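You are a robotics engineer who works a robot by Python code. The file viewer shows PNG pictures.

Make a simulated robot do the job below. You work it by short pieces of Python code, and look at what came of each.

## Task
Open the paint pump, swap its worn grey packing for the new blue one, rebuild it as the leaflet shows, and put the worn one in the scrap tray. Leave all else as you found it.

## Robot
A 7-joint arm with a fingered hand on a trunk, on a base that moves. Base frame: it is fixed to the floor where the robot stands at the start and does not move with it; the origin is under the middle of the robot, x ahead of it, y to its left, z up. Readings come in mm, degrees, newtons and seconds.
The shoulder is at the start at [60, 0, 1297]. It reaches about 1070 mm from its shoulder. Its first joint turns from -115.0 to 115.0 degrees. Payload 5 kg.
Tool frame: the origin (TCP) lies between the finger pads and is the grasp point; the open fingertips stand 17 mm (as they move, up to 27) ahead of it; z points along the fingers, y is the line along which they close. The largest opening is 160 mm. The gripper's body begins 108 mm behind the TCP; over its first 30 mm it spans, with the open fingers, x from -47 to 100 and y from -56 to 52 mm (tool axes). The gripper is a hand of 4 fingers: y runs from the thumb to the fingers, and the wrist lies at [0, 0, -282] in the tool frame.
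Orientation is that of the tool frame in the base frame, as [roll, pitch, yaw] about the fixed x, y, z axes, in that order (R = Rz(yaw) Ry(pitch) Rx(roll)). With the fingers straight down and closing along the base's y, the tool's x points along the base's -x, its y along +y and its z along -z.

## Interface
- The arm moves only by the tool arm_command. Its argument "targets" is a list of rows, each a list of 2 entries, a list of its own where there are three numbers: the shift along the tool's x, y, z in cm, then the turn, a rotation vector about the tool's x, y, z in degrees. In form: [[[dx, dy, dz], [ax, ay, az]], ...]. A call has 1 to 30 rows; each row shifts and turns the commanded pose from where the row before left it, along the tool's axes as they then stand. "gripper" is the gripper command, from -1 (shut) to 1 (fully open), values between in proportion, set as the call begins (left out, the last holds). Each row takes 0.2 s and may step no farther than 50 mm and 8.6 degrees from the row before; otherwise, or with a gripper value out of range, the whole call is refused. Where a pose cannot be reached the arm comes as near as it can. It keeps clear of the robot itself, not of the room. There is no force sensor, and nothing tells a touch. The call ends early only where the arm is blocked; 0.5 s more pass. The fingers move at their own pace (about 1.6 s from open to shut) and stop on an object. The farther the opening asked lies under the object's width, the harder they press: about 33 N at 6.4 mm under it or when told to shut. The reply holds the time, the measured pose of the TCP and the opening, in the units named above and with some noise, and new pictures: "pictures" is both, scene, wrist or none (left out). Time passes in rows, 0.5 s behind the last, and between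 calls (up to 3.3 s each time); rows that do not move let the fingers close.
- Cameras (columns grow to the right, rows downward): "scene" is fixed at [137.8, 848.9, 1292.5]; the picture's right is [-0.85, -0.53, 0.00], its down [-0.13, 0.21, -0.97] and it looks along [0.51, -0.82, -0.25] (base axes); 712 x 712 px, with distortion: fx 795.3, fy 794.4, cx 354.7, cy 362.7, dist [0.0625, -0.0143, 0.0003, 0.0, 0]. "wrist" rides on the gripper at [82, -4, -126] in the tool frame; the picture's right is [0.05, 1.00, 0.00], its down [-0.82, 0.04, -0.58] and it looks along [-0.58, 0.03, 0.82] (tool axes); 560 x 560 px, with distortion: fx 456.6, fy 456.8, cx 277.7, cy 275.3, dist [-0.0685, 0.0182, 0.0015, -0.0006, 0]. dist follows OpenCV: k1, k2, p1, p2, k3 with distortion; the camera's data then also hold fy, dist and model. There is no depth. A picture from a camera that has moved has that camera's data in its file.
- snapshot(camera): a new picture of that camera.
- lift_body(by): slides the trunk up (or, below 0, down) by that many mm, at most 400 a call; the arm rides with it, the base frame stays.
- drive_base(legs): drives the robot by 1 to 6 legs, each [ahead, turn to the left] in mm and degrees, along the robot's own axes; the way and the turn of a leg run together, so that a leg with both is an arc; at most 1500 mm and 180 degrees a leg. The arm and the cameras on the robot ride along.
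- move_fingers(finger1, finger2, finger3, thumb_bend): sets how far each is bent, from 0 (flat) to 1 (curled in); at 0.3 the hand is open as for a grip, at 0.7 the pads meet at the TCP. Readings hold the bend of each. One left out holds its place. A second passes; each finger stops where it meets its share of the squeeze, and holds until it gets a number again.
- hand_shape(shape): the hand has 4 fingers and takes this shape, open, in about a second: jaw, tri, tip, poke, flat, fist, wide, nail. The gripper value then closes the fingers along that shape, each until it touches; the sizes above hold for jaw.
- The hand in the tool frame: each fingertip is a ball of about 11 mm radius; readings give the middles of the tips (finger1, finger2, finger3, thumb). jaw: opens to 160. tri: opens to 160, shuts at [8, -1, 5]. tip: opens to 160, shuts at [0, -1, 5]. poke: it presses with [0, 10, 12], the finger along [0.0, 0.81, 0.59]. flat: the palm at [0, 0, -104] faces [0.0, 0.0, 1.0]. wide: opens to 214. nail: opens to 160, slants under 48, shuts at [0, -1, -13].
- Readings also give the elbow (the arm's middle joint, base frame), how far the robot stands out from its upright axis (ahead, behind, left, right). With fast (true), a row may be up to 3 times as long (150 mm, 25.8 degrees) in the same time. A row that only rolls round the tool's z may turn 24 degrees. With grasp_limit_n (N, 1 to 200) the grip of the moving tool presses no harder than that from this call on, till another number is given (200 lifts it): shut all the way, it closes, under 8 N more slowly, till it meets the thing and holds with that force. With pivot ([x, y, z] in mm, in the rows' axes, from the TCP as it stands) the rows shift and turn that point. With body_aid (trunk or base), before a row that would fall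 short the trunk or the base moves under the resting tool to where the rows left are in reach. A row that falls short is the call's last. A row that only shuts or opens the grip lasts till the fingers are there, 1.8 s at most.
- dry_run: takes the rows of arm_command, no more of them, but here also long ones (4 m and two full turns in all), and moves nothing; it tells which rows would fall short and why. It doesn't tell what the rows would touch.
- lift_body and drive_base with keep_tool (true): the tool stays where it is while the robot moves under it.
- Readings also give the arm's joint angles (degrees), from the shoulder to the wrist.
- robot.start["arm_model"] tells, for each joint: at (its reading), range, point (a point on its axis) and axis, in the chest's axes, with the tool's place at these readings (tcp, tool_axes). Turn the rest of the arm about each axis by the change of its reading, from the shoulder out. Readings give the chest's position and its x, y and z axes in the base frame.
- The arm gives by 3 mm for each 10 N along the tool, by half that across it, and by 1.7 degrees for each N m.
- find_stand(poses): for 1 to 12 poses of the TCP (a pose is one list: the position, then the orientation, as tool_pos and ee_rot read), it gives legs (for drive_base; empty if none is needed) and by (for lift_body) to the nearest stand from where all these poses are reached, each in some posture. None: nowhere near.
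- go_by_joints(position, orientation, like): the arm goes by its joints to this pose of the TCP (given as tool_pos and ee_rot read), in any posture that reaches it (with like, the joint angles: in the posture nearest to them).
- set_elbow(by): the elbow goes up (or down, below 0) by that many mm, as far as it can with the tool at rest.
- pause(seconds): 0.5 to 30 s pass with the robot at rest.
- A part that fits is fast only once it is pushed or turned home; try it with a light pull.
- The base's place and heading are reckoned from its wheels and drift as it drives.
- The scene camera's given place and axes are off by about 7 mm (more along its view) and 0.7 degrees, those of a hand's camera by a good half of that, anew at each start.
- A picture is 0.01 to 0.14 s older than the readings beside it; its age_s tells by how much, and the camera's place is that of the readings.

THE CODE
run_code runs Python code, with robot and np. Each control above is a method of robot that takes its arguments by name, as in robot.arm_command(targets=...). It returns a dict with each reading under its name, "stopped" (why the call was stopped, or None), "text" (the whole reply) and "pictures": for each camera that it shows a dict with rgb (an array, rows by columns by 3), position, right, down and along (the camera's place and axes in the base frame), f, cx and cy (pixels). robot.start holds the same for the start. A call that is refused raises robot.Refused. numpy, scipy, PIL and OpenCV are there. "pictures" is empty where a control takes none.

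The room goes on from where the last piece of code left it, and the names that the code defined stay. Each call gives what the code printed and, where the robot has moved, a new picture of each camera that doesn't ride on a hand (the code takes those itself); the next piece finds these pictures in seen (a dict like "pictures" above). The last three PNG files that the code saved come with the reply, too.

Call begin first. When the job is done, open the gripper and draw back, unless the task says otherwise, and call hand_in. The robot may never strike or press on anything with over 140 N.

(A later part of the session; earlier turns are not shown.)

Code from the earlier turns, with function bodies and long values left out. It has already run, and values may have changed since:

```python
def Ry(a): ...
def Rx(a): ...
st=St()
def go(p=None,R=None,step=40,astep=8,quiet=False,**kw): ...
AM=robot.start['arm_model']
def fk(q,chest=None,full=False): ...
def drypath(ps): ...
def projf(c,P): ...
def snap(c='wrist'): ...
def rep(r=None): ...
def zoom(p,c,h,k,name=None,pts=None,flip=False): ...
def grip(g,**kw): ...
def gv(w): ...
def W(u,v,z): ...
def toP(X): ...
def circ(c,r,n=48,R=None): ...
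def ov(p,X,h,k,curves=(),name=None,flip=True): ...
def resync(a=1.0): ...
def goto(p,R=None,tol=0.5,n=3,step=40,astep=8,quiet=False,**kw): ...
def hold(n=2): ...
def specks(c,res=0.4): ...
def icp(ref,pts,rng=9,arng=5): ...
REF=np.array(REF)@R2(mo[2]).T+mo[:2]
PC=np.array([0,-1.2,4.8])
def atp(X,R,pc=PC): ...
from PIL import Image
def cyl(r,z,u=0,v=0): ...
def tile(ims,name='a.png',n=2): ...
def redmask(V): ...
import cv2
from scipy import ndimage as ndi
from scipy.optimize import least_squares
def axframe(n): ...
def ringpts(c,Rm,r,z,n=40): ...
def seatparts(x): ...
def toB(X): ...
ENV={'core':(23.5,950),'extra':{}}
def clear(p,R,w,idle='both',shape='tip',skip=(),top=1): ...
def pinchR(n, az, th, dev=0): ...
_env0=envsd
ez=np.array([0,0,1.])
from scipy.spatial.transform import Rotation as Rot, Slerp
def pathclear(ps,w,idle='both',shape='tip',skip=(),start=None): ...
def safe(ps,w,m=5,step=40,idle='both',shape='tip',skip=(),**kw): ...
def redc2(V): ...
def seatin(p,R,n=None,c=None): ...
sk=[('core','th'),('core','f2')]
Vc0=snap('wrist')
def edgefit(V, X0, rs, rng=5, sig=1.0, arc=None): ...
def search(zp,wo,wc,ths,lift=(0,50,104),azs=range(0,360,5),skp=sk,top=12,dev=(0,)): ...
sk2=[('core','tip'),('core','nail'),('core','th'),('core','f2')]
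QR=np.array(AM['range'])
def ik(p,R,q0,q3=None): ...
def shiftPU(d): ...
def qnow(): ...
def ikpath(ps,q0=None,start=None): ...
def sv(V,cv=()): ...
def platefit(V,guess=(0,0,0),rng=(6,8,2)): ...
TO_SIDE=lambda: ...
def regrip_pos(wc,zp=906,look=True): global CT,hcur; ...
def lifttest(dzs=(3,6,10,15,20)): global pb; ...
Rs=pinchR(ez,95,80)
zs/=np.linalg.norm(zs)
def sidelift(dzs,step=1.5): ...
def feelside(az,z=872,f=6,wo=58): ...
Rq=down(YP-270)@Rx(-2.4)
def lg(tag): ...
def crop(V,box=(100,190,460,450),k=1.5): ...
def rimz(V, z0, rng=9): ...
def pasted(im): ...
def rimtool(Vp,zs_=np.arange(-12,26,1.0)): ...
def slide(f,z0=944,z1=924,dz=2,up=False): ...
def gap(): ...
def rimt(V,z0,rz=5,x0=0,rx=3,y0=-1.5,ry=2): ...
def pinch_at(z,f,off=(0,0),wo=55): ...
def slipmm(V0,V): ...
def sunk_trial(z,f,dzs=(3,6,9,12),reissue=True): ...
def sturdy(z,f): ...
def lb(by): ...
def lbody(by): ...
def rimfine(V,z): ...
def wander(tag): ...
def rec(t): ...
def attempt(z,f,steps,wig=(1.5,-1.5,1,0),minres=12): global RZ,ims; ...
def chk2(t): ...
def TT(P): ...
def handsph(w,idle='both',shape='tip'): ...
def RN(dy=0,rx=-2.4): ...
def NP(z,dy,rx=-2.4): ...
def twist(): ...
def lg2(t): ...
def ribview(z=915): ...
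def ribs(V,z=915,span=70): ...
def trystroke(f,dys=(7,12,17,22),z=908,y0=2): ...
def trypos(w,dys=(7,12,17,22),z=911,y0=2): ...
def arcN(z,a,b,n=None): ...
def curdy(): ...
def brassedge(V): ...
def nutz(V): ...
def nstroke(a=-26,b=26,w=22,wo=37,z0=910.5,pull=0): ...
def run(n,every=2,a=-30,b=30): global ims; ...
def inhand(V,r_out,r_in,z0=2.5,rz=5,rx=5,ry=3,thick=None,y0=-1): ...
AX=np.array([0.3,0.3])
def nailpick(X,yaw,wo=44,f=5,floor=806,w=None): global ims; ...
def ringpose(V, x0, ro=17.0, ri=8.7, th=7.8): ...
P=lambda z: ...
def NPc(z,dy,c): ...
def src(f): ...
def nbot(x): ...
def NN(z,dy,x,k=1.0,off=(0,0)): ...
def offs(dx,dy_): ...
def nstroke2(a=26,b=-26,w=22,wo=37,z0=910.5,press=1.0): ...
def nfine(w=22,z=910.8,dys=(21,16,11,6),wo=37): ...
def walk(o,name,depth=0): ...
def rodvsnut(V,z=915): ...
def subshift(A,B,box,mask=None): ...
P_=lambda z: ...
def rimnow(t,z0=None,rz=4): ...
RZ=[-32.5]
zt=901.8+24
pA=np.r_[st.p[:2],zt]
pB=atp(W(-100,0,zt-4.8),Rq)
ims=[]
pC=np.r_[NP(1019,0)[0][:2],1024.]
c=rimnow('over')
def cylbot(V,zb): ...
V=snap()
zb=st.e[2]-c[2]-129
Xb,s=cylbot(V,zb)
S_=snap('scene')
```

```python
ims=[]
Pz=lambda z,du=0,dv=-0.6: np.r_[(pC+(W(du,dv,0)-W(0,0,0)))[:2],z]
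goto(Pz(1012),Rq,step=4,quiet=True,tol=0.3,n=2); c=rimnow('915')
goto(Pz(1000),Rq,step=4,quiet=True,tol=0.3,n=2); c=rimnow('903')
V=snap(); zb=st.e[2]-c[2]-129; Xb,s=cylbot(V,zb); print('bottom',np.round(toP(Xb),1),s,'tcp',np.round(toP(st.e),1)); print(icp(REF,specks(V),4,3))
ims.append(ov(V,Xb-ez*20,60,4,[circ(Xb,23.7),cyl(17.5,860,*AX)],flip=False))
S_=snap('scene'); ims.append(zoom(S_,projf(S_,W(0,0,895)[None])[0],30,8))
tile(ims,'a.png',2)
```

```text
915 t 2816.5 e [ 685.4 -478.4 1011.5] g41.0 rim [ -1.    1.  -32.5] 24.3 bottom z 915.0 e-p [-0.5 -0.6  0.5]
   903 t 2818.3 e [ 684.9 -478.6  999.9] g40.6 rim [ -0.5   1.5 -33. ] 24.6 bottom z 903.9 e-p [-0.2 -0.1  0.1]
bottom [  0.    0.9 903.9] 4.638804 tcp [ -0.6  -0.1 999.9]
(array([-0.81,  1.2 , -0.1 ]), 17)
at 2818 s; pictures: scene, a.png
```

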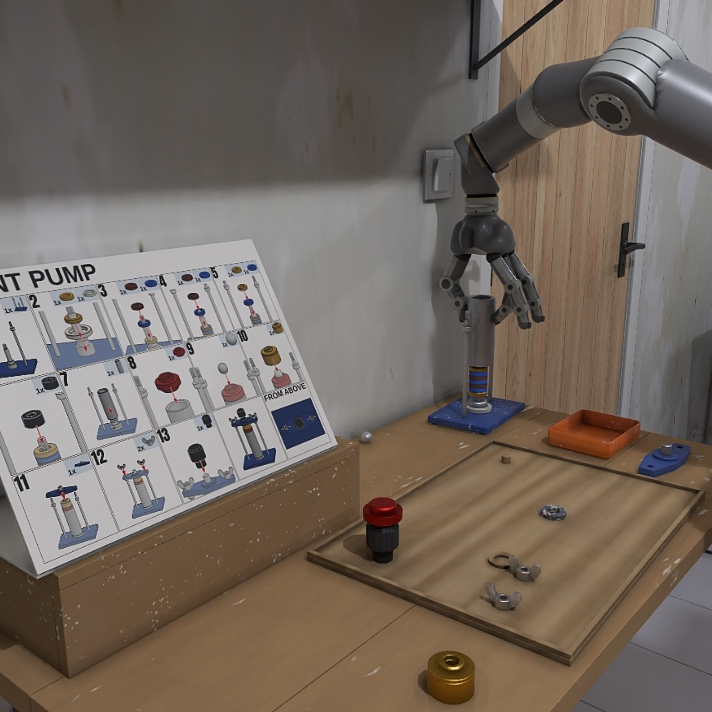

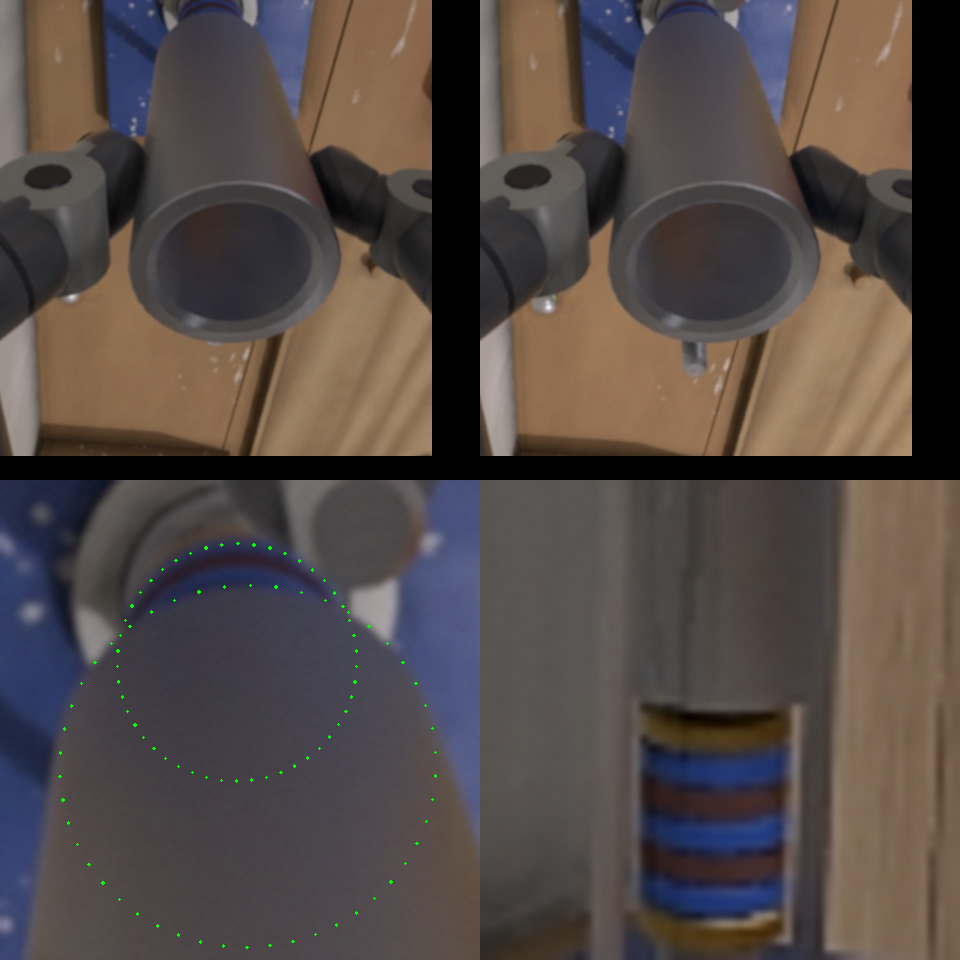

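```python
ims=[]
off=st.p-Pz(st.p[2])
for z in (996,992,987,980,972,964):
    go(Pz(z)+off*[1,1,0],Rq,step=3,quiet=True); c=rimnow('z%d'%z)
    if (st.e-st.p)[2]>2.5 or abs(c[2]-RZ[0])>2.5: break
tile(ims,'a.png',3)
```

```text
z996 t 2819.0 e [ 685.  -478.8  995.5] g40.6 rim [ -1.    1.5 -32.5] 24.2 bottom z 899.0 e-p [-0.1 -0.3  0.5]
   z992 t 2819.7 e [ 684.5 -478.8  991.6] g40.6 rim [ -1.    1.  -32.5] 24.3 bottom z 895.1 e-p [0.  0.2 0.4]
   z987 t 2820.6 e [ 685.3 -478.6  986.9] g40.6 rim [ -1.    1.  -32.5] 23.4 bottom z 890.4 e-p [-0.2 -0.5  0.1]
   z980 t 2821.6 e [ 685.8 -478.7  980.1] g40.6 rim [ -1.    1.5 -32.5] 23.9 bottom z 883.6 e-p [-0.2 -1.  -0.1]
   z972 t 2822.6 e [ 685.2 -479.7  972.3] g34.4 rim [ -0.5  -0.5 -31. ] 24.7 bottom z 874.3 e-p [ 0.9 -0.5 -0.3]
   z964 t 2823.7 e [ 685.3 -478.3  964.1] g33.4 rim [ -1.5   0.  -28.5] 24.5 bottom z 863.6 e-p [-0.6 -0.5 -0.1]
at 2824 s; pictures: scene, a.png
```

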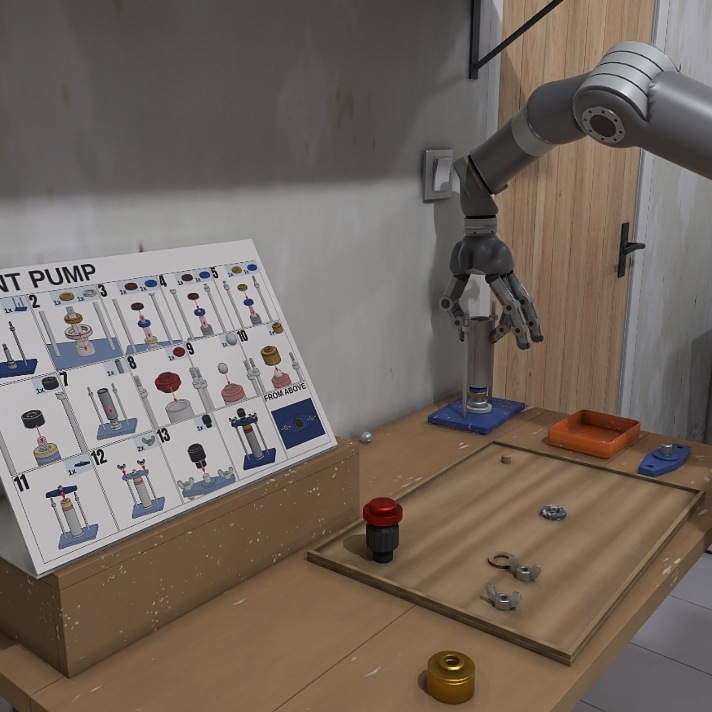

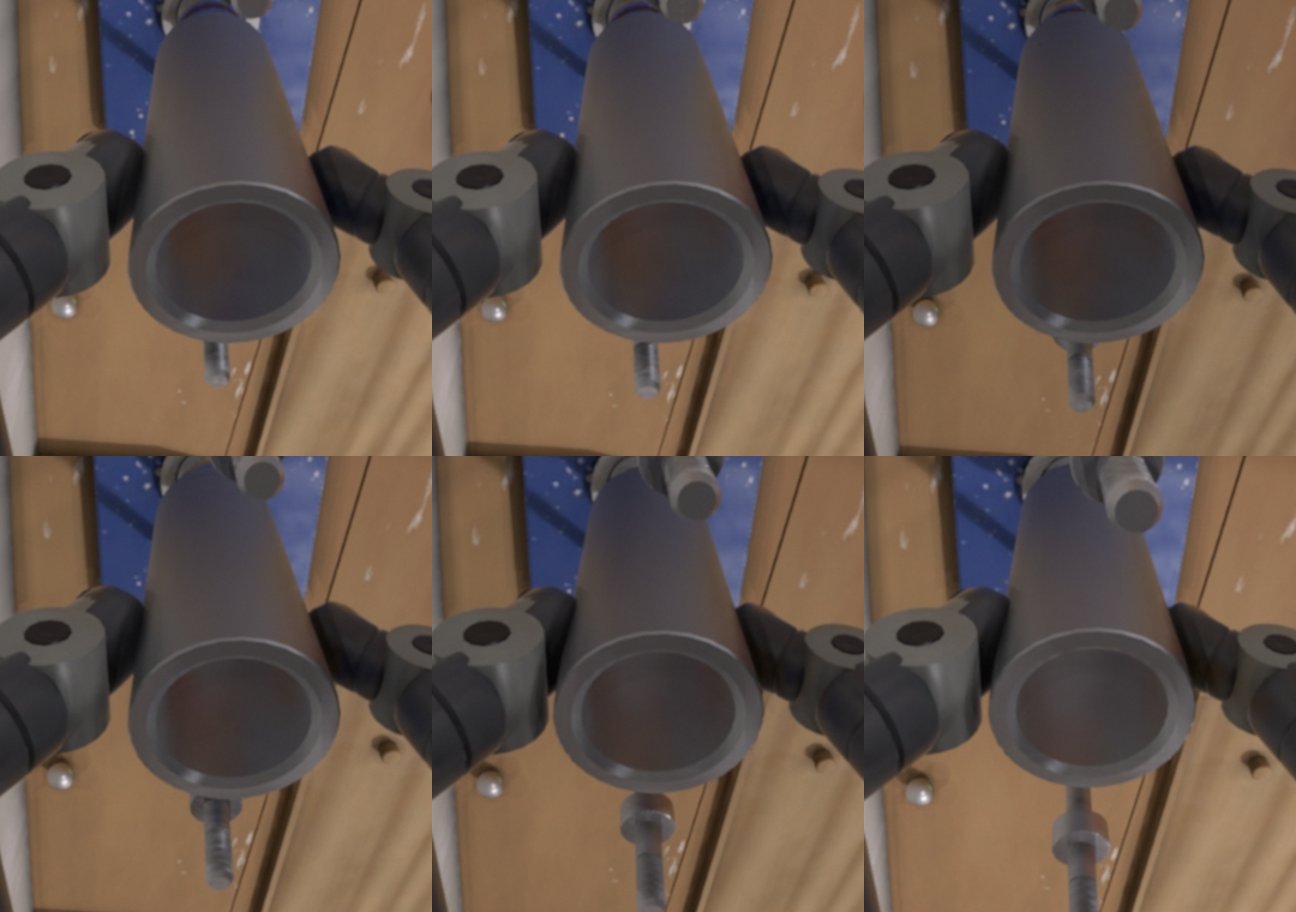

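```python
ims=[]; RZ=[-28.5]
for k in range(8):
    zb=st.e[2]-RZ[0]-129
    dz=min(10,zb-821+1.5) if zb>827 else min(4,zb-821+1.5)
    if dz<0.8: break
    go(st.p-ez*dz,Rq,step=4,quiet=True); c=rimnow('k%d'%k,RZ[0]+2,6); RZ=[c[2]]
    if (st.e-st.p)[2]>2.0 or st.e[2]-c[2]-129<821.8: break
S_=snap('scene'); ims.append(zoom(S_,projf(S_,W(0,0,835)[None])[0],28,8))
tile(ims,'a.png',3)
```

```text
k0 t 2824.7 e [ 684.9 -478.2  953.7] g33.4 rim [ -2.   0. -27.] 24.5 bottom z 851.7 e-p [-0.6 -0.1  0.3]
   k1 t 2825.6 e [ 684.3 -478.2  943.1] g33.4 rim [ -2.   0. -27.] 24.5 bottom z 841.1 e-p [-0.6  0.4  0.9]
   k2 t 2826.6 e [ 684.7 -477.8  933.9] g33.4 rim [ -2.    0.5 -27. ] 24.2 bottom z 831.9 e-p [-1.1  0.1  0.1]
   k3 t 2827.6 e [ 685.  -478.   923.6] g33.4 rim [ -1.5   0.5 -27.5] 24.9 bottom z 822.1 e-p [-0.9 -0.2  0.4]
   k4 t 2828.0 e [ 684.8 -479.   922.9] g34.2 rim [ -1.    0.5 -28. ] 24.8 bottom z 821.9 e-p [ 0.2  0.  -1.4]
   k5 t 2828.6 e [ 685.2 -479.1  923. ] g34.2 rim [ -0.5   0.  -29. ] 24.6 bottom z 823.0 e-p [ 0.3 -0.3 -4. ]
at 2829 s; pictures: scene, a.png
```

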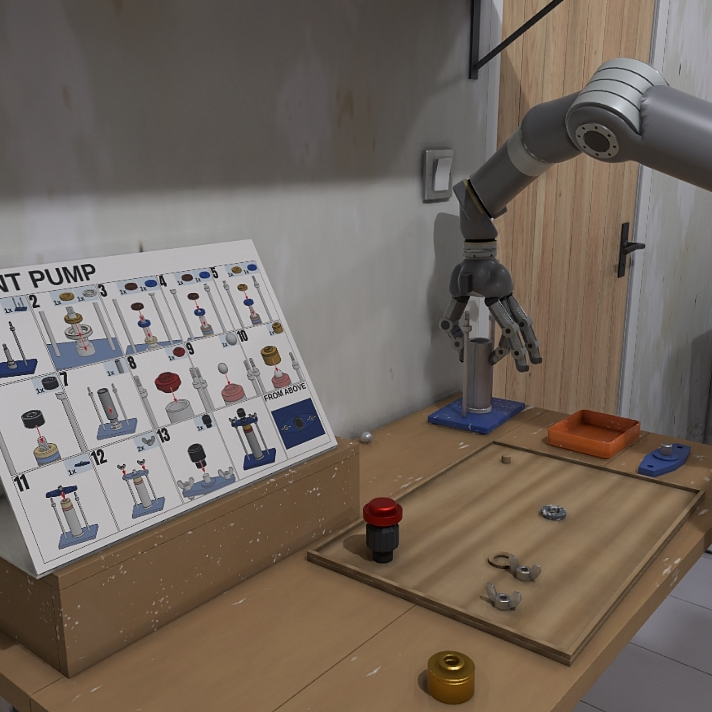

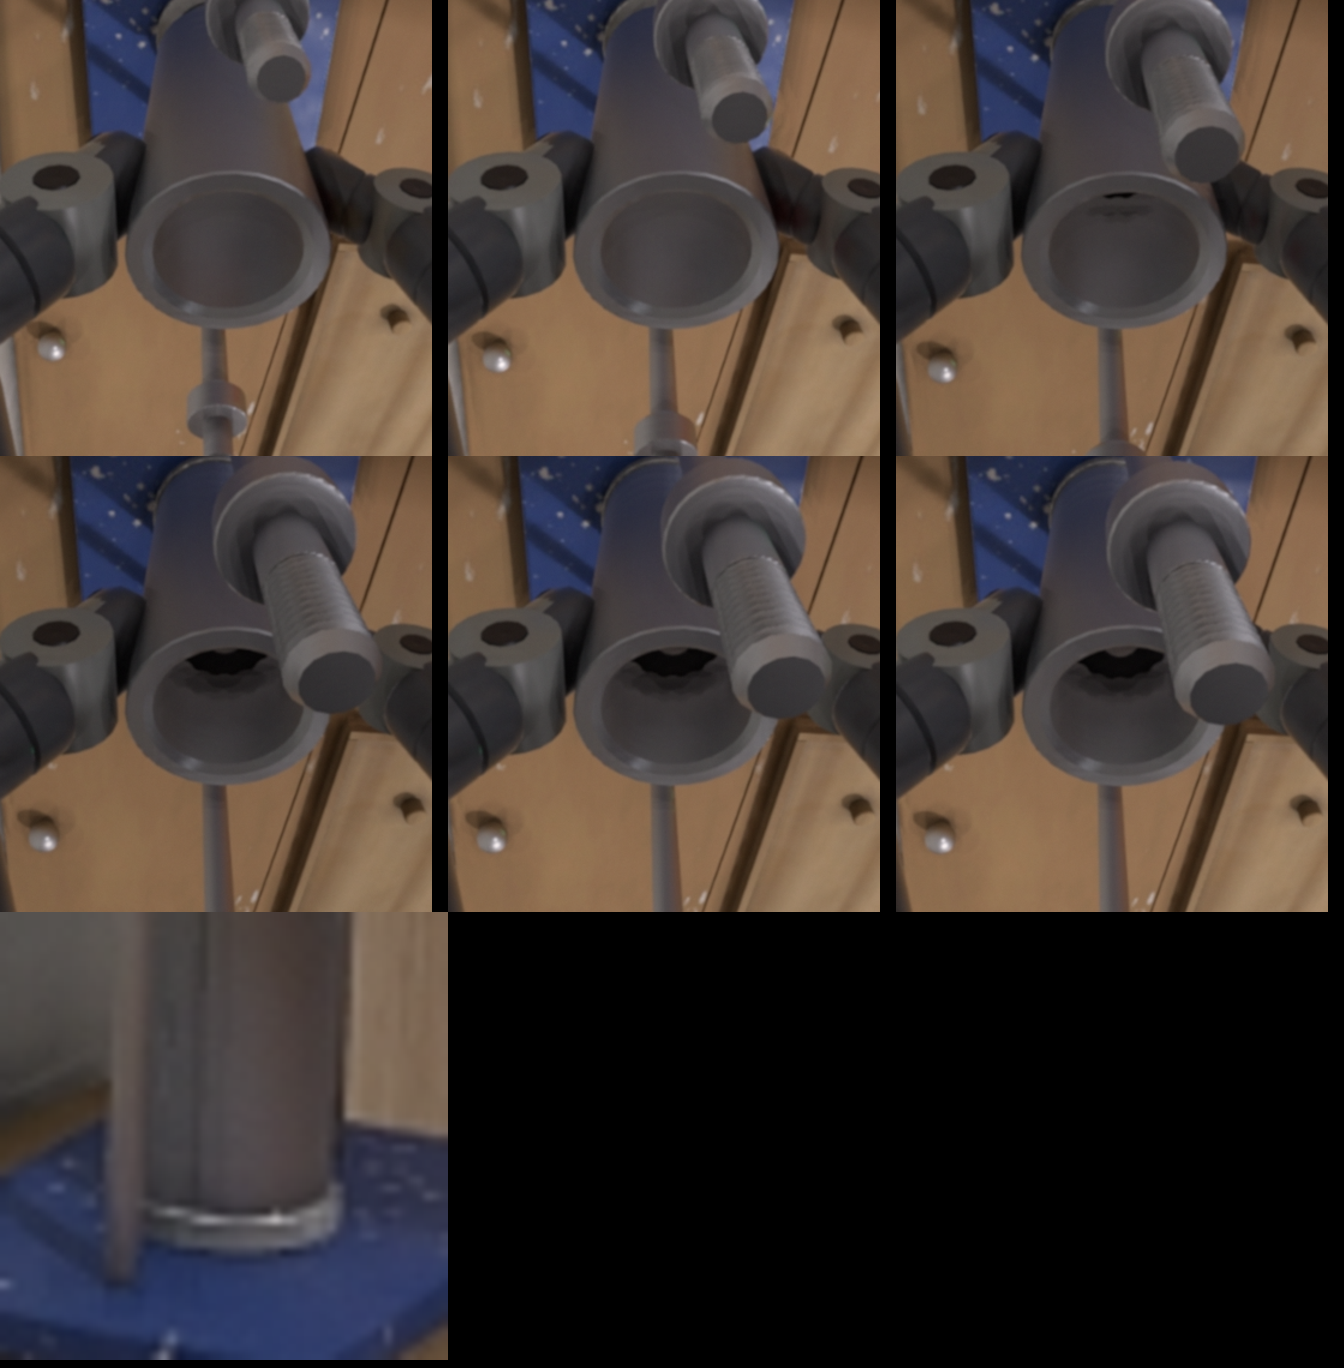

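```python
go(st.p+ez*3,Rq,quiet=True); lg2('eased')
for w in (42,46,50,56,64): grip(gv(w),grasp_limit_n=200); lg2('w%d'%w)
ENV['core']=(24,950)
pv2,Rv2=Vc0['est']; print(clear(pv2,Rv2,62,skip=sk2))
goto(pv2,Rv2,quiet=True,tol=0.4); rep()
V=snap()
for A in (Vc0,V):
    print(np.round(toP(edgefit(A,W(0,0,950),[(23.7,0),(18.9,0)],rng=4)[0]),1))
tile([crop(Vc0,(140,90,420,400),2.5),crop(V,(140,90,420,400),2.5)],'a.png',2)
```

```text
eased    t2829.0 w37.9 g34.2 c-1.4 e-p [ 0.7  0.  -0.3] twist 0.25
w42      t2829.7 w42.1 g39.8 c-2.0 e-p [-0.7 -0.7 -0.6] twist 0.33
w46      t2830.3 w45.1 g41.4 c-1.3 e-p [-0.3 -0.3 -0.2] twist 0.32
w50      t2831.0 w48.5 g48.9 c-0.2 e-p [-0.2 -0.3 -0.2] twist 0.32
w56      t2831.9 w56.0 g57.1 c-0.7 e-p [-0.2 -0.2 -0.2] twist 0.32
w64      t2832.6 w63.4 g65.0 c-0.1 e-p [-0.2 -0.2 -0.2] twist 0.32
(19.5, 'rodR', 'body')
t 2834.8 est [ 684.4  -481.33  920.62] err [-0.29 -1.24  0.75] [-0.04 -0.07  0.23] w 63.6 q [-15.2, 63.3, -51.8, 72.2, 24.6, 81.4, 116.4] elbz 1330.3 
[ -0.6  -2.1 950. ]
[  0.2   0.3 950. ]
at 2835 s; pictures: scene, a.png
```

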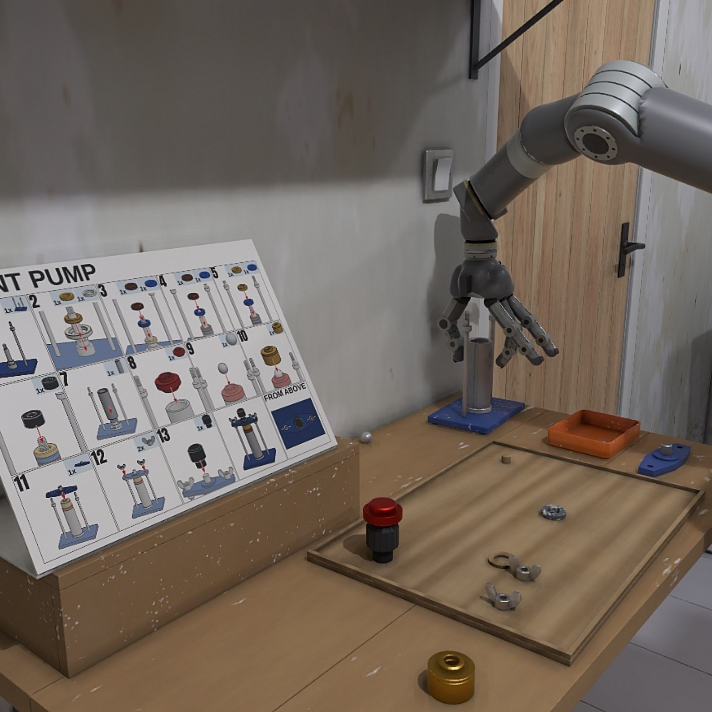

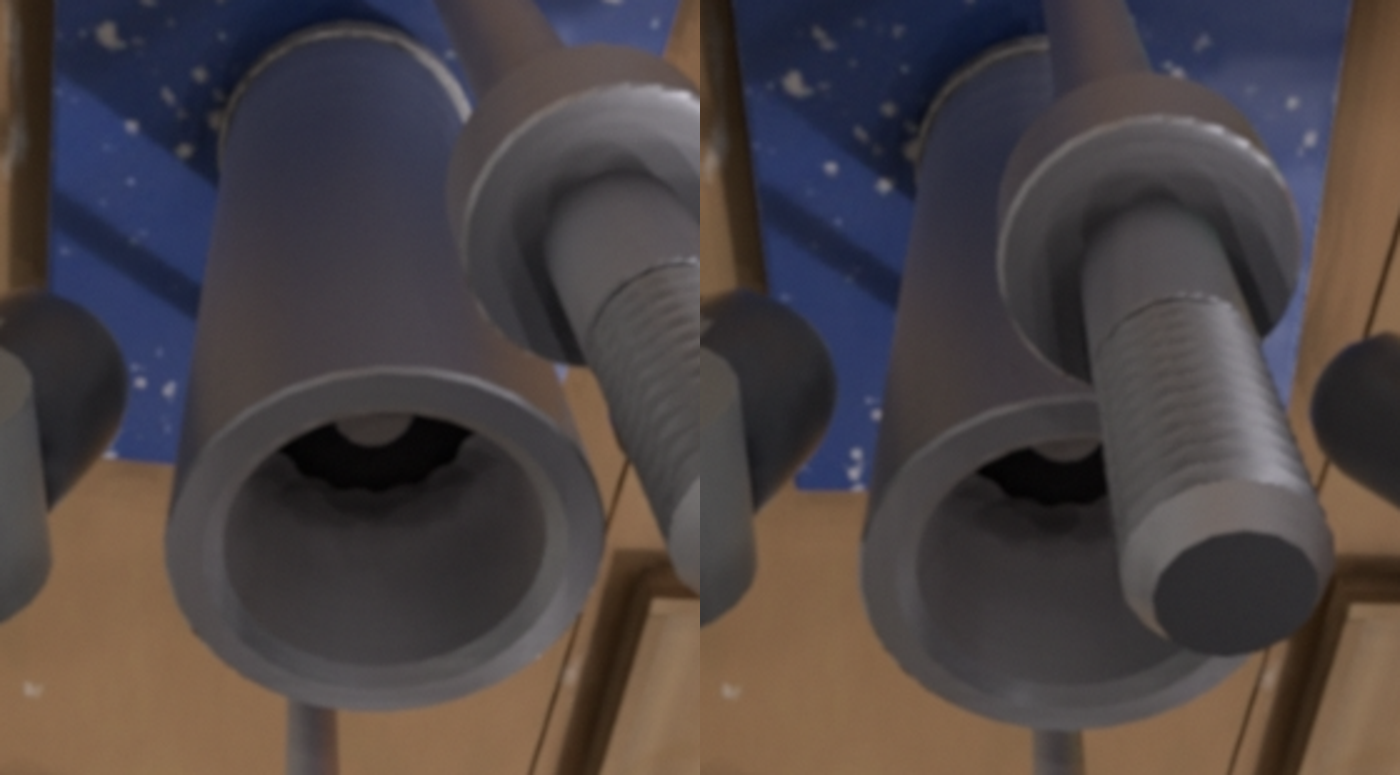

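```python
go(*NP(970,0),step=20,quiet=True)
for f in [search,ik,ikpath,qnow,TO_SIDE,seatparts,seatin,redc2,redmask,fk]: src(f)
print(Rs,zs)
```

```text
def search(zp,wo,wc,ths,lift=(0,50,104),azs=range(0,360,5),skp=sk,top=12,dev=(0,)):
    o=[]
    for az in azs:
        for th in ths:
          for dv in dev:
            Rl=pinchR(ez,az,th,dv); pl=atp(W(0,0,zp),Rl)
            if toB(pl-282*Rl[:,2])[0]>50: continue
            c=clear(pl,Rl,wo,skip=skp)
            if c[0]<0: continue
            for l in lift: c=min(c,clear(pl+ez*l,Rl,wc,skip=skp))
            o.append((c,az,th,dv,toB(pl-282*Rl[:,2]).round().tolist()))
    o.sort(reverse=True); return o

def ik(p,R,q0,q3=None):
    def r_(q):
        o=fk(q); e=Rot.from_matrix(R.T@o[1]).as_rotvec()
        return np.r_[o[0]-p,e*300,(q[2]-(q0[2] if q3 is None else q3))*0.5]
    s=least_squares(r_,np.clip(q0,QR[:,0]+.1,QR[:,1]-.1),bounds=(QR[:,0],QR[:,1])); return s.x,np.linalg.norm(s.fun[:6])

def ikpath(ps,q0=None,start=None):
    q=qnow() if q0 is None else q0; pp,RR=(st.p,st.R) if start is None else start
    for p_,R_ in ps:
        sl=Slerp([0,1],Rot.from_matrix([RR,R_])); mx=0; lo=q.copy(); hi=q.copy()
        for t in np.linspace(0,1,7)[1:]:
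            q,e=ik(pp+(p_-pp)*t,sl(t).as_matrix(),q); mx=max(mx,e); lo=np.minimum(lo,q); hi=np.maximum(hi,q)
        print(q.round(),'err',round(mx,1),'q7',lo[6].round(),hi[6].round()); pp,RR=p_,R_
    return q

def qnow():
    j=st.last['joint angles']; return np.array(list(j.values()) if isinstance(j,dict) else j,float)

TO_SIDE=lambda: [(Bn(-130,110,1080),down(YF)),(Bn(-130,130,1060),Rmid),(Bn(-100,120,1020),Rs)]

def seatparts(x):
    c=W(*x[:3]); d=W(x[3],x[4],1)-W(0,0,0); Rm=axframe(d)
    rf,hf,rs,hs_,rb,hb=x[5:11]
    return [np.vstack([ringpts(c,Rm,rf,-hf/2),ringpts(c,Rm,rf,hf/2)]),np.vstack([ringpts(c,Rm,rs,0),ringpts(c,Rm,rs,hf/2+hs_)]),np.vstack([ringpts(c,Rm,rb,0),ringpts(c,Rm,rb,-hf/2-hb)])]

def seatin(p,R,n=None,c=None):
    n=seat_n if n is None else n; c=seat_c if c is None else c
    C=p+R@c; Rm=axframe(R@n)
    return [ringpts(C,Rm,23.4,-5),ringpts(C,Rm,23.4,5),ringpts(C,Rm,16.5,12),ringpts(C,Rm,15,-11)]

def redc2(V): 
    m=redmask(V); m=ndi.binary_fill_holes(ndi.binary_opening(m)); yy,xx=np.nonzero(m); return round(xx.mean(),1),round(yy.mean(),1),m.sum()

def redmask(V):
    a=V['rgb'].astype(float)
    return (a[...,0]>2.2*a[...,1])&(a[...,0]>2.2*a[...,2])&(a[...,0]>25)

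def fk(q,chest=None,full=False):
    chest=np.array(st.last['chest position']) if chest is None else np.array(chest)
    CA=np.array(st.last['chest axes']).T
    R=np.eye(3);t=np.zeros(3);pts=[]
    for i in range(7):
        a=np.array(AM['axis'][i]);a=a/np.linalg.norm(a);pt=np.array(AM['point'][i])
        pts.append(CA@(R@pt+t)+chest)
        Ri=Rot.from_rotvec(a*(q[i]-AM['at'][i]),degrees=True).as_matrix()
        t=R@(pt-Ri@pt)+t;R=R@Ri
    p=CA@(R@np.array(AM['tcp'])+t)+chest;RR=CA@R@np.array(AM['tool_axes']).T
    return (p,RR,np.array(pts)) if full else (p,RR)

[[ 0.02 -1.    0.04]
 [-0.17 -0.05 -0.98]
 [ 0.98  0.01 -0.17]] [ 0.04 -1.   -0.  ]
at 2836 s; pictures: scene
```

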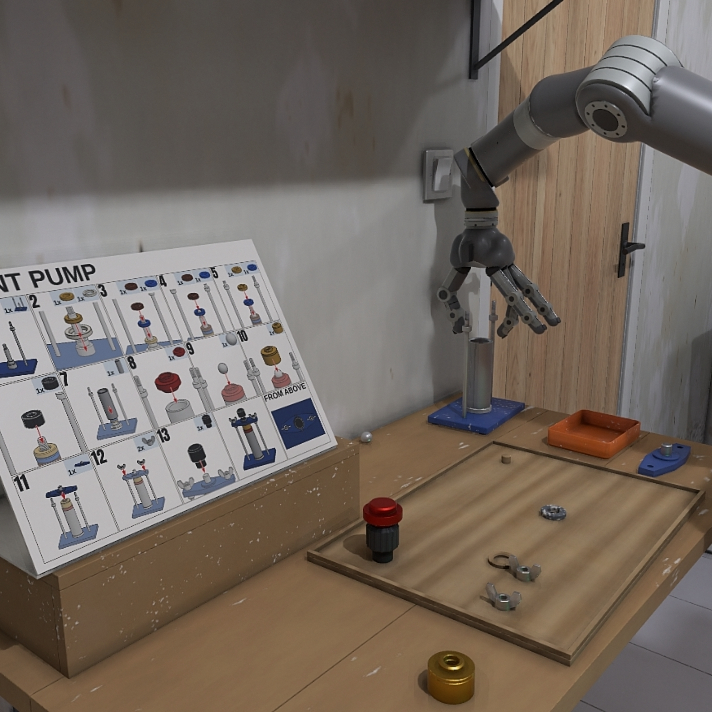

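```python
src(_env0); print(QR, sk)
rs_=np.random.RandomState(1)
def allik(p,R,n=14):
    out=[]
    for i in range(n):
        q0=rs_.uniform(QR[:,0]*0.8,QR[:,1]*0.8); q0[1]=abs(q0[1])*0.7; q0[3]=rs_.uniform(50,130); q0[2]=rs_.uniform(-80,-30); q0[0]=rs_.uniform(-80,20)
        q,e=ik(p,R,q0,q3=-55)
        if e<0.5 and not any(np.abs(q-o).max()<15 for o in out): out.append(q)
    return out
print('place')
for th in (-90,-100,-105,90,100):
    for az in (72,78,84,90,96,102,108):
        Rl=pinchR(ez,az,th); pl=atp(W(*AX,955),Rl)
        c=min([clear(pl,Rl,56,skip=sk)]+[clear(pl+ez*l,Rl,46,skip=sk) for l in (0,25,50,75)])
        if c[0]>2: print(th,az,c,toB(pl-282*Rl[:,2]).round(),[q.round().astype(int).tolist() for q in allik(pl,Rl,6)])
```

```text
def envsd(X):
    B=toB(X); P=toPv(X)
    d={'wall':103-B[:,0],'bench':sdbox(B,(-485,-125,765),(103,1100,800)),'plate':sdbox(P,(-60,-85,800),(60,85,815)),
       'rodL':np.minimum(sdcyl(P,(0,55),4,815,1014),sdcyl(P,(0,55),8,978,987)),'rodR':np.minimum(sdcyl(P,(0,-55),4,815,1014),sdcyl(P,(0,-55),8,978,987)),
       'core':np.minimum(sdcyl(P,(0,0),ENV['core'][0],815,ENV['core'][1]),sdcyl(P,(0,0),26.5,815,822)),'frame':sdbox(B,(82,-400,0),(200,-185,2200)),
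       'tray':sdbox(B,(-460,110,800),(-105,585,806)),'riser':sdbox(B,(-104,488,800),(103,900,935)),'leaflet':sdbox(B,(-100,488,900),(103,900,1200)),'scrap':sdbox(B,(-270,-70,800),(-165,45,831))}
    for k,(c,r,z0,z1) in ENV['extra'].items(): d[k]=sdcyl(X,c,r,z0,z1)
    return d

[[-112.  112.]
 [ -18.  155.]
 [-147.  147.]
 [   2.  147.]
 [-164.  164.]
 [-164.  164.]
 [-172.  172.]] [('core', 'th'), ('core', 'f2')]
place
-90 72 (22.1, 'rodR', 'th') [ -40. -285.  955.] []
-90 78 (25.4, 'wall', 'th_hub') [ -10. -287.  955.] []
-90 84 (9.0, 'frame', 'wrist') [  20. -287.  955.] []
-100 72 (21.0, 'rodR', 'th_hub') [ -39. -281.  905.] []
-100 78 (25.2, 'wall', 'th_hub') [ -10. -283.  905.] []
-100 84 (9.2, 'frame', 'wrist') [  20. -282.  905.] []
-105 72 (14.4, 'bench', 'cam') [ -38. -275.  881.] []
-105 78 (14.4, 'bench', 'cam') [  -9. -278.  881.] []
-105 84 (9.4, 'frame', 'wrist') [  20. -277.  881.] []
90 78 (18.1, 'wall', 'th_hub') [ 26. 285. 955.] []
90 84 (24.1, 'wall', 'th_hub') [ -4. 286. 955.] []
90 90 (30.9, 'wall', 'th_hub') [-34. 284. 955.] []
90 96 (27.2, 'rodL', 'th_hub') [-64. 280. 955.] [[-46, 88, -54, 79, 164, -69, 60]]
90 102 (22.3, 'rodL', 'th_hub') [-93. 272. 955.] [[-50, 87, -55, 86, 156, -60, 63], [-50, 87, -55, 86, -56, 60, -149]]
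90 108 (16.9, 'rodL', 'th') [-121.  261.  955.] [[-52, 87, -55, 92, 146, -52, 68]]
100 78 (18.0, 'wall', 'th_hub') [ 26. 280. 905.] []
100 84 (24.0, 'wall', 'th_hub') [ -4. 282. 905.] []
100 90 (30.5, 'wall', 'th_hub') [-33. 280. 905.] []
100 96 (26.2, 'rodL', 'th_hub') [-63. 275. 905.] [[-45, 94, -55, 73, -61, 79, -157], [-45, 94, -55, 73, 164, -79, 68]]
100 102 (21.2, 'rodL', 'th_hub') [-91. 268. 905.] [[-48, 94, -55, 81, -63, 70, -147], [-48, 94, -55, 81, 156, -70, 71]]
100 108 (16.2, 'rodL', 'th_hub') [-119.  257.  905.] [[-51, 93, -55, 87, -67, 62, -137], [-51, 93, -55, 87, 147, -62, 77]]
at 2836 s; pictures: none, as the robot has not moved
```

```python
print(AM['axis'],AM['point'],AM['at'])
CH=np.array(st.last['chest position']); print(CH)
def ikf(p,R,q0,dz=0,wq=0.02):
    def r_(q):
        o=fk(q,CH+ez*dz); e=Rot.from_matrix(R.T@o[1]).as_rotvec()
        return np.r_[o[0]-p,e*300,(q[2]-q0[2])*wq]
    s=least_squares(r_,np.clip(q0,QR[:,0]+.1,QR[:,1]-.1),bounds=(QR[:,0],QR[:,1]),max_nfev=40); return s.x,np.linalg.norm(s.fun[:6])
def allik(p,R,n=10,dz=0):
    out=[]
    for i in range(n):
        q0=rs_.uniform(QR[:,0]*0.8,QR[:,1]*0.8); q0[1]=rs_.uniform(20,100); q0[3]=rs_.uniform(50,130); q0[2]=rs_.uniform(-90,30); q0[0]=rs_.uniform(-80,30)
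        q,e=ikf(p,R,q0,dz)
        if e<0.5 and not any(np.abs(q-o).max()<15 for o in out): out.append(q)
    return out
import time; t0=time.time()
for th,az in ((-90,72),(-90,78),(-100,72),(-100,78),(-80,76)):
    Rl=pinchR(ez,az,th); pl=atp(W(*AX,955),Rl)
    for dz in (0,-150):
        print(th,az,dz)
        for q in allik(pl,Rl,10,dz): print('    ',q.round().astype(int).tolist(),'elbow',fk(q,CH+ez*dz,True)[2][3].round())
print(time.time()-t0)
```

```text
[[0.0, -0.0001, -1.0], [0.7452, 0.6669, 0.0], [0.1777, -0.1985, 0.9639], [0.9801, 0.1241, -0.1551], [0.0173, -0.831, -0.556], [0.829, -0.25, -0.5002], [-0.0002, -0.0004, -1.0]] [[60.0, 0.1, -99.9], [60.0, 0.1, 0.1], [80.6, -22.9, 111.9], [132.3, -115.1, 364.4], [142.3, -241.1, 326.7], [146.9, -463.3, 178.1], [146.9, -463.3, 108.1]] [48.17, 15.45, -35.6, 111.58, -7.22, 65.91, 163.22]
[  -3.7 -251.6 1178.9]
-90 72 0
     [40, 93, 16, 29, -66, -139, 21] elbow [ 331. -528. 1124.]
     [35, 92, -1, 29, -44, -148, 26] elbow [ 343. -515. 1126.]
     [30, 93, -22, 29, -8, -164, 40] elbow [ 357. -497. 1121.]
     [30, 93, -22, 29, 24, 164, 71] elbow [ 357. -497. 1121.]
     [34, 92, -5, 29, 19, 150, 84] elbow [ 346. -512. 1126.]
     [39, 92, 12, 29, 9, 141, 92] elbow [ 333. -525. 1124.]
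-90 72 -150
     [36, 72, 3, 48, -47, -146, 27] elbow [ 335. -516. 1113.]
     [30, 72, -14, 48, 14, 164, 73] elbow [ 357. -491. 1110.]
     [42, 72, 16, 48, 12, 137, 99] elbow [ 317. -535. 1109.]
-90 78 0
-90 78 -150
     [41, 81, 23, 32, -4, 149, 97] elbow [ 331. -532. 1057.]
     [40, 80, 21, 32, -60, -150, 40] elbow [ 332. -530. 1057.]
     [35, 79, 3, 32, -31, -164, 50] elbow [ 347. -514. 1062.]
-100 72 0
-100 72 -150
     [36, 77, 3, 45, -29, -158, 37] elbow [ 341. -518. 1080.]
     [34, 77, -2, 45, 12, 164, 74] elbow [ 347. -511. 1080.]
     [40, 77, 14, 45, -48, -147, 29] elbow [ 326. -534. 1077.]
-100 78 0
-100 78 -150
     [39, 86, 18, 28, -37, -163, 53] elbow [ 339. -525. 1021.]
     [38, 86, 18, 28, -4, 164, 85] elbow [ 340. -524. 1021.]
-80 76 0
     [27, 91, -30, 27, -10, -163, 39] elbow [ 365. -490. 1136.]
     [29, 90, -21, 27, 20, 155, 79] elbow [ 360. -497. 1140.]
     [41, 91, 30, 27, -93, -133, 21] elbow [ 330. -531. 1136.]
     [36, 89, 7, 27, -65, -141, 23] elbow [ 344. -517. 1143.]
-80 76 -150
     [28, 72, -17, 41, -24, -163, 43] elbow [ 360. -485. 1114.]
     [39, 71, 12, 41, 4, 140, 99] elbow [ 329. -521. 1116.]
     [38, 71, 9, 41, -64, -142, 28] elbow [ 332. -518. 1117.]
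     [28, 72, -18, 41, 9, 164, 75] elbow [ 361. -484. 1113.]
18.021889686584473
at 2836 s; pictures: none, as the robot has not moved
```

```python
XS=np.array([570.0,86.0,868.5]); skk=[('knob','th'),('knob','f2')]
t0=time.time()
for th in (-70,):
    for az in range(0,360,15):
        Rl=pinchR(ez,az,th); pl=atp(XS,Rl); c=clear(pl,Rl,58,skip=skk)
        if c[0]>1:
            s=allik(pl,Rl,6); print(th,az,c,(pl-282*Rl[:,2]).round(),[q.round().astype(int).tolist() for q in s][:4])
        else: print(th,az,c)
for th in (100,105,110):
    for az in (92,96,102):
        Rl=pinchR(ez,az,th); pl=atp(W(*AX,955),Rl); print(th,az,clear(pl,Rl,56,skip=sk,top=3))
print(time.time()-t0)
```

```text
-70 0 (-7.3, 'nutR', 'cam')
-70 15 (-9.9, 'nutL', 'cam')
-70 30 (14.1, 'tray', 'cam') [342. -58. 967.] [[-86, 72, -41, 129, 34, -83, -22], [-44, 56, -2, 129, 157, 89, 67], [-68, 61, -25, 129, 32, -87, -40]]
-70 45 (14.1, 'tray', 'cam') [ 387. -112.  967.] [[-29, 56, 1, 127, 1, -86, -67], [-74, 71, -41, 127, 22, -102, -19], [-7, 60, 23, 127, -5, -76, -89], [-53, 60, -21, 127, 11, -95, -43]]
-70 60 (14.1, 'tray', 'cam') [ 445. -153.  967.] [[-32, 58, -11, 121, -19, -89, -54], [-10, 58, 12, 121, -31, -72, -74], [-65, 73, -44, 120, 114, 116, 87], [18, 70, 40, 121, -41, -45, -105]]
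-70 75 (14.1, 'nutR', 'idle+30_tip') [ 511. -177.  967.] [[-55, 73, -43, 111, -4, -122, -17], [-77, 110, -73, 111, 67, -159, 50], [-55, 73, -43, 111, 91, 122, 79], [-24, 59, -8, 111, 87, 86, 79]]
-70 90 (3.4, 'riser', 'th_hub') [ 581. -183.  967.] [[-39, 68, -31, 98, -35, -112, -28], [-47, 74, -41, 98, 73, 125, 75], [-4, 64, 14, 98, -82, -70, -48], [2, 65, 21, 98, 56, 64, 97]]
-70 105 (-5.8, 'riser', 'th_hub')
-70 120 (-12.5, 'riser', 'th')
-70 135 (-36.0, 'leaflet', 'body')
-70 150 (-62.9, 'leaflet', 'body')
-70 165 (-88.5, 'leaflet', 'wrist')
-70 180 (-97.7, 'leaflet', 'wrist')
-70 195 (-115.9, 'leaflet', 'wrist')
-70 210 (-122.5, 'leaflet', 'wrist')
-70 225 (-108.1, 'leaflet', 'wrist')
-70 240 (-45.3, 'leaflet', 'wrist')
-70 255 (-47.0, 'riser', 'idle_nail')
-70 270 (-37.6, 'riser', 'idle_nail')
-70 285 (-27.5, 'riser', 'idle_nail')
-70 300 (-6.2, 'riser', 'idle_nail')
-70 315 (19.6, 'riser', 'idle_nail') [372. 269. 967.] [[-30, 89, 58, 79, 164, 164, -19], [-66, 69, 0, 79, 139, -94, -93], [-97, 84, -50, 79, -34, 65, 15], [-47, 73, 27, 79, 128, -119, -78]]
-70 330 (15.9, 'tray', 'cam') [331. 211. 967.] [[-50, 66, 20, 95, 113, -102, -81], [-94, 71, -35, 95, -69, 53, 43], [-49, 66, 22, 95, -132, 104, 35], [-102, 78, -47, 95, 154, -45, -122]]
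-70 345 (-9.9, 'nutR', 'cam')
100 92 [(32.9, 'wall', 'th_hub'), (36.7, 'rodL', 'th_hub'), (49.2, 'bench', 'wrist')]
100 96 [(33.3, 'rodL', 'th_hub'), (37.8, 'wall', 'th_hub'), (48.1, 'rodR', 'f2_nail')]
100 102 [(28.2, 'rodL', 'th_hub'), (43.9, 'rodR', 'f2_nail'), (44.2, 'tray', 'wrist')]
105 92 [(24.8, 'bench', 'wrist'), (32.5, 'wall', 'th_hub'), (36.5, 'rodL', 'th_hub')]
105 96 [(24.8, 'bench', 'wrist'), (30.7, 'tray', 'wrist'), (33.1, 'rodL', 'th_hub')]
105 102 [(20.5, 'tray', 'wrist'), (24.8, 'bench', 'wrist'), (28.0, 'rodL', 'th_hub')]
110 92 [(1.0, 'bench', 'wrist'), (26.0, 'tray', 'wrist'), (32.1, 'wall', 'th_hub')]
110 96 [(1.0, 'bench', 'wrist'), (12.5, 'tray', 'wrist'), (33.1, 'rodL', 'th_hub')]
110 102 [(-1.8, 'tray', 'wrist'), (1.0, 'bench', 'wrist'), (27.9, 'rodL', 'th_hub')]
10.520762920379639
at 2836 s; pictures: none, as the robot has not moved
```

```python
Rv_=pinchR(ez,60,-20)
ps=[NP(1045,0),(atp(W(-150,0,1045),Rq),Rq),(atp([520,-150,1020],Rq),Rq),(atp([560,60,960],Rv_),Rv_),(atp(XS+ez*50,Rv_),Rv_)]
ikpath(ps); safe(ps,63,m=5)
goto(*ps[-1],quiet=True); VS1=snap()
def seatmodel(C,Rm):  # Rm[:,2] = seat's own up (boss side)
    return [np.vstack([ringpts(C,Rm,23.4,-5),ringpts(C,Rm,23.4,5)]),np.vstack([ringpts(C,Rm,16.5,0),ringpts(C,Rm,16.5,-12)]),np.vstack([ringpts(C,Rm,15,0),ringpts(C,Rm,15,11)])]
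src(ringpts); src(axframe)
tile([Image.fromarray(VS1['rgb']),ov(VS1,XS,90,3,seatmodel(XS,axframe(-ez)),flip=False)],'a.png',2)
```

```text
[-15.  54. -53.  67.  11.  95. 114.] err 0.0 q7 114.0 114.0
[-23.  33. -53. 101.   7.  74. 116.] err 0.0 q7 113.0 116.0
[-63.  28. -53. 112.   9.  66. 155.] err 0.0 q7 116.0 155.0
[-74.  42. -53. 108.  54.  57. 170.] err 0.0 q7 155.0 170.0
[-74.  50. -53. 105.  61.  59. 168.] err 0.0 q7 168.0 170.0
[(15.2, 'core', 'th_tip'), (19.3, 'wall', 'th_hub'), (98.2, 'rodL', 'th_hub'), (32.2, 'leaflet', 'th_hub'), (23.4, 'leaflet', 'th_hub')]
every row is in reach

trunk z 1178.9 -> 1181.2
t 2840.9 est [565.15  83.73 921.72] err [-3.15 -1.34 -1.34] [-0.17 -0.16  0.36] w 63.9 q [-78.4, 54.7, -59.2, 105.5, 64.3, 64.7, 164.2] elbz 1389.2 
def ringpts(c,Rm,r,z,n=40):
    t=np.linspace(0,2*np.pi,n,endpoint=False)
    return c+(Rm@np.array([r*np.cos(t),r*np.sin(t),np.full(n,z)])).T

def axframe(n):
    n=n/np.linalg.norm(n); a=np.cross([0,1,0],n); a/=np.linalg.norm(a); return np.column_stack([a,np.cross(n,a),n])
at 2842 s; pictures: scene, a.png
```

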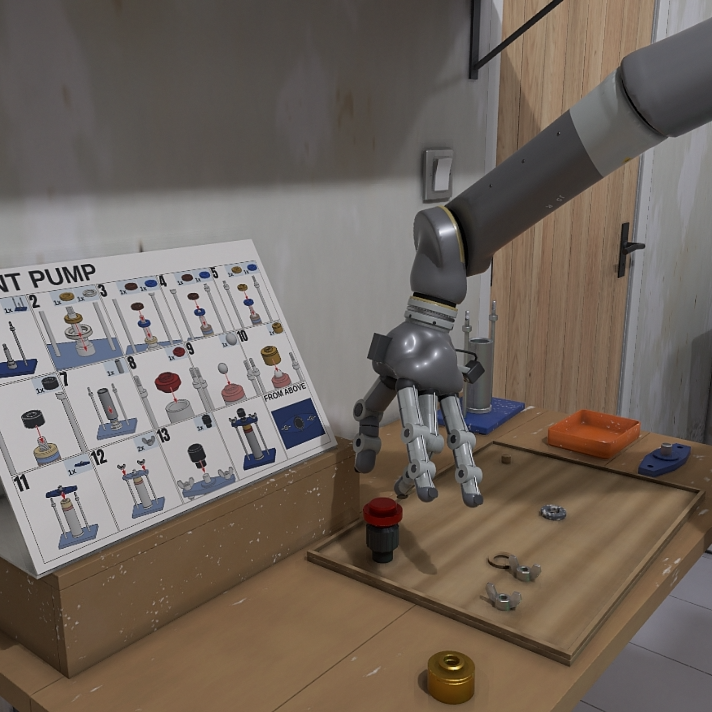

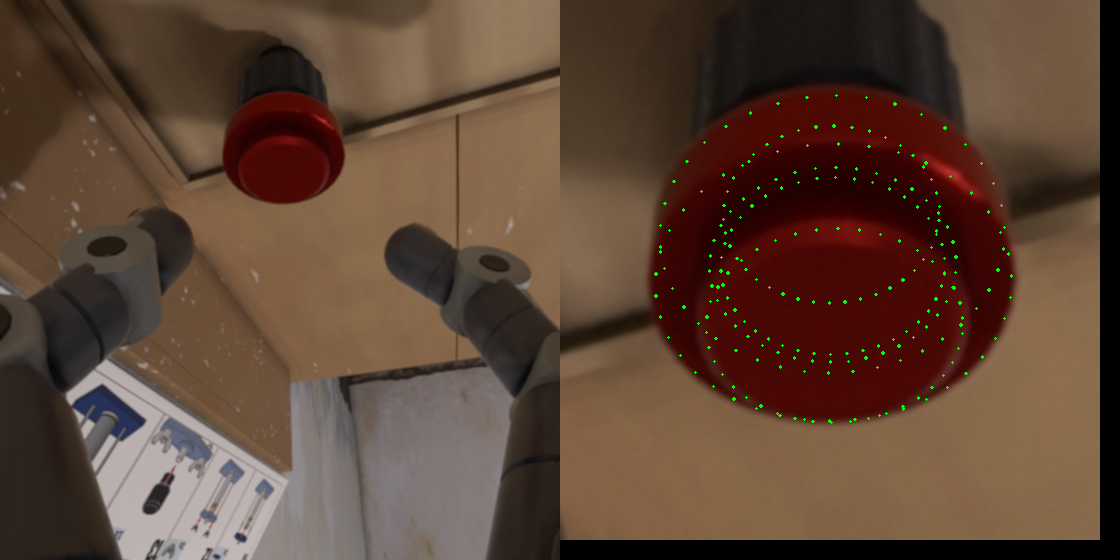

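```python
AZ=60
Rk=pinchR(ez,AZ,-71)
ps=[(atp(XS+ez*50,pinchR(ez,AZ,t)),pinchR(ez,AZ,t)) for t in (-35,-50,-62)]+[(atp(XS+ez*40,Rk),Rk)]
ikpath(ps+[(atp(XS,Rk),Rk)]); print(pathclear(ps,63)); drypath(ps+[(atp(XS,Rk),Rk)])
for az in (50,55,60,65): print(az,clear(atp(XS,pinchR(ez,az,-71)),pinchR(ez,az,-71),60,skip=skk,top=4))
```

```text
[-78.  55. -59. 116.  88.  69. 140.] err 0.0 q7 140.0 164.0
[-77.  62. -59. 122. 103.  88. 118.] err 0.0 q7 118.0 140.0
[-77.  72. -59. 125. 111. 110. 105.] err 0.0 q7 105.0 118.0
[-78.  85. -59. 123. 118. 128.  99.] err 0.0 q7 99.0 105.0
[-81.  94. -59. 120. 126. 129. 103.] err 0.0 q7 99.0 103.0
[(23.4, 'leaflet', 'th_hub'), (28.8, 'leaflet', 'th_hub'), (29.2, 'knob', 'th_tip'), (21.1, 'knob', 'th_tip')]
every row is in reach

50 [(11.1, 'tray', 'cam'), (17.1, 'bench', 'cam'), (19.8, 'nutR', 'idle+30_hub'), (35.5, 'nutL', 'idle+30_hub')]
55 [(11.1, 'tray', 'cam'), (17.1, 'bench', 'cam'), (17.5, 'nutR', 'idle+30_hub'), (33.4, 'nutL', 'idle+30_hub')]
60 [(11.1, 'tray', 'cam'), (14.4, 'nutR', 'idle+30_tip'), (17.1, 'bench', 'cam'), (33.1, 'nutL', 'idle+30_hub')]
65 [(11.1, 'tray', 'cam'), (11.6, 'nutR', 'idle+30_tip'), (17.1, 'bench', 'cam'), (28.5, 'nutL', 'idle+30_hub')]
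at 2842 s; pictures: scene
```

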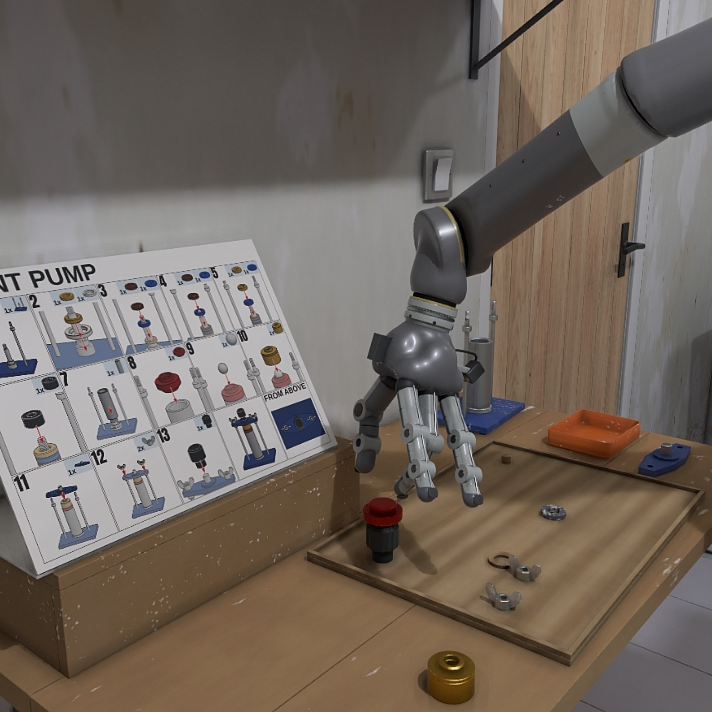

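```python
AZ=55; Rk=pinchR(ez,AZ,-71)
ps=[(atp(XS+ez*50,pinchR(ez,a,t)),pinchR(ez,a,t)) for a,t in ((59,-35),(57,-50),(56,-62))]+[(atp(XS+ez*40,Rk),Rk)]
safe(ps,63,m=8,step=25); goto(*ps[-1],quiet=True); rep(); VS2=snap()
from scipy.spatial import ConvexHull
def silfit(Vs,C0,Rm0,dims,free_dims=False,tilt=False,excl=None):
    # fit silhouette of the seat model to red mask contour points
    data=[]
    for V in Vs:
        m=ndi.binary_fill_holes(ndi.binary_opening(redmask(V),iterations=1)); lab,n=ndi.label(m); m=lab==(np.argmax(np.bincount(lab.ravel())[1:])+1)
        cs=max(cv2.findContours(m.astype(np.uint8),cv2.RETR_EXTERNAL,cv2.CHAIN_APPROX_NONE)[0],key=len)[:,0,:].astype(float)
        if excl is not None: cs=cs[~excl(V,cs)]
        data.append((V,cs[::2]))
    def parts(x):
        C=C0+x[:3]; Rm=Rm0@Rx(x[3])@Ry(x[4]); rf,hf,r1,h1,r2,h2=np.array(dims)+x[5:11]
        return [np.vstack([ringpts(C,Rm,rf,-hf/2),ringpts(C,Rm,rf,hf/2)]),np.vstack([ringpts(C,Rm,r1,0),ringpts(C,Rm,r1,-hf/2-h1)]),np.vstack([ringpts(C,Rm,r2,0),ringpts(C,Rm,r2,hf/2+h2)])]
    def res(x):
        o=[]
        for V,cs in data:
            d=[]
            for P in parts(x):
                eq=ConvexHull(projf(V,P)).equations; d.append((cs@eq[:,:2].T+eq[:,2]).max(1))
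            o.append(np.min(d,0)+0.5)
        return np.r_[np.concatenate(o),x[3:5]*(0.02 if tilt else 100),x[5:11]*(0.5 if free_dims else 100)]
    s=least_squares(res,np.zeros(11),loss='soft_l1',f_scale=0.7,diff_step=None,x_scale=1.0,jac='3-point')
    return s.x,parts(s.x),float(np.median(np.abs(s.fun)))
DIM=[23.6,11,16.5,7,15,6]
x,pr,e=silfit([VS1,VS2],XS,axframe(-ez),DIM,free_dims=True); print(XS+x[:3],np.array(DIM)+x[5:],e)
tile([Image.fromarray(VS2['rgb']),ov(VS2,XS,90,3,pr,flip=False),ov(VS1,XS,90,3,pr,flip=False)],'a.png',3)
```

```text
[(23.4, 'leaflet', 'th_hub'), (29.1, 'knob', 'th_tip'), (29.2, 'knob', 'th_tip'), (21.1, 'knob', 'th_tip')]
every row is in reach

t 2844.3 est [566.12  83.26 909.62] err [-0.43  0.44 -0.46] [0.08 0.04 0.26] w 63.9 q [-60.1, 61.6, -36.5, 125.8, 117.0, 105.6, 85.3] elbz 1336.7 
t 2845.9 est [567.5   83.28 909.74] err [ 0.94  0.47 -0.34] [0.04 0.13 0.22] w 63.9 q [-60.0, 61.6, -36.5, 125.6, 117.1, 105.3, 85.6] elbz 1337.9 
[569.65  85.22 868.22] [23.57 10.47 16.48  8.11 14.55  6.87] 0.6397771771089822
at 2846 s; pictures: scene, a.png
```

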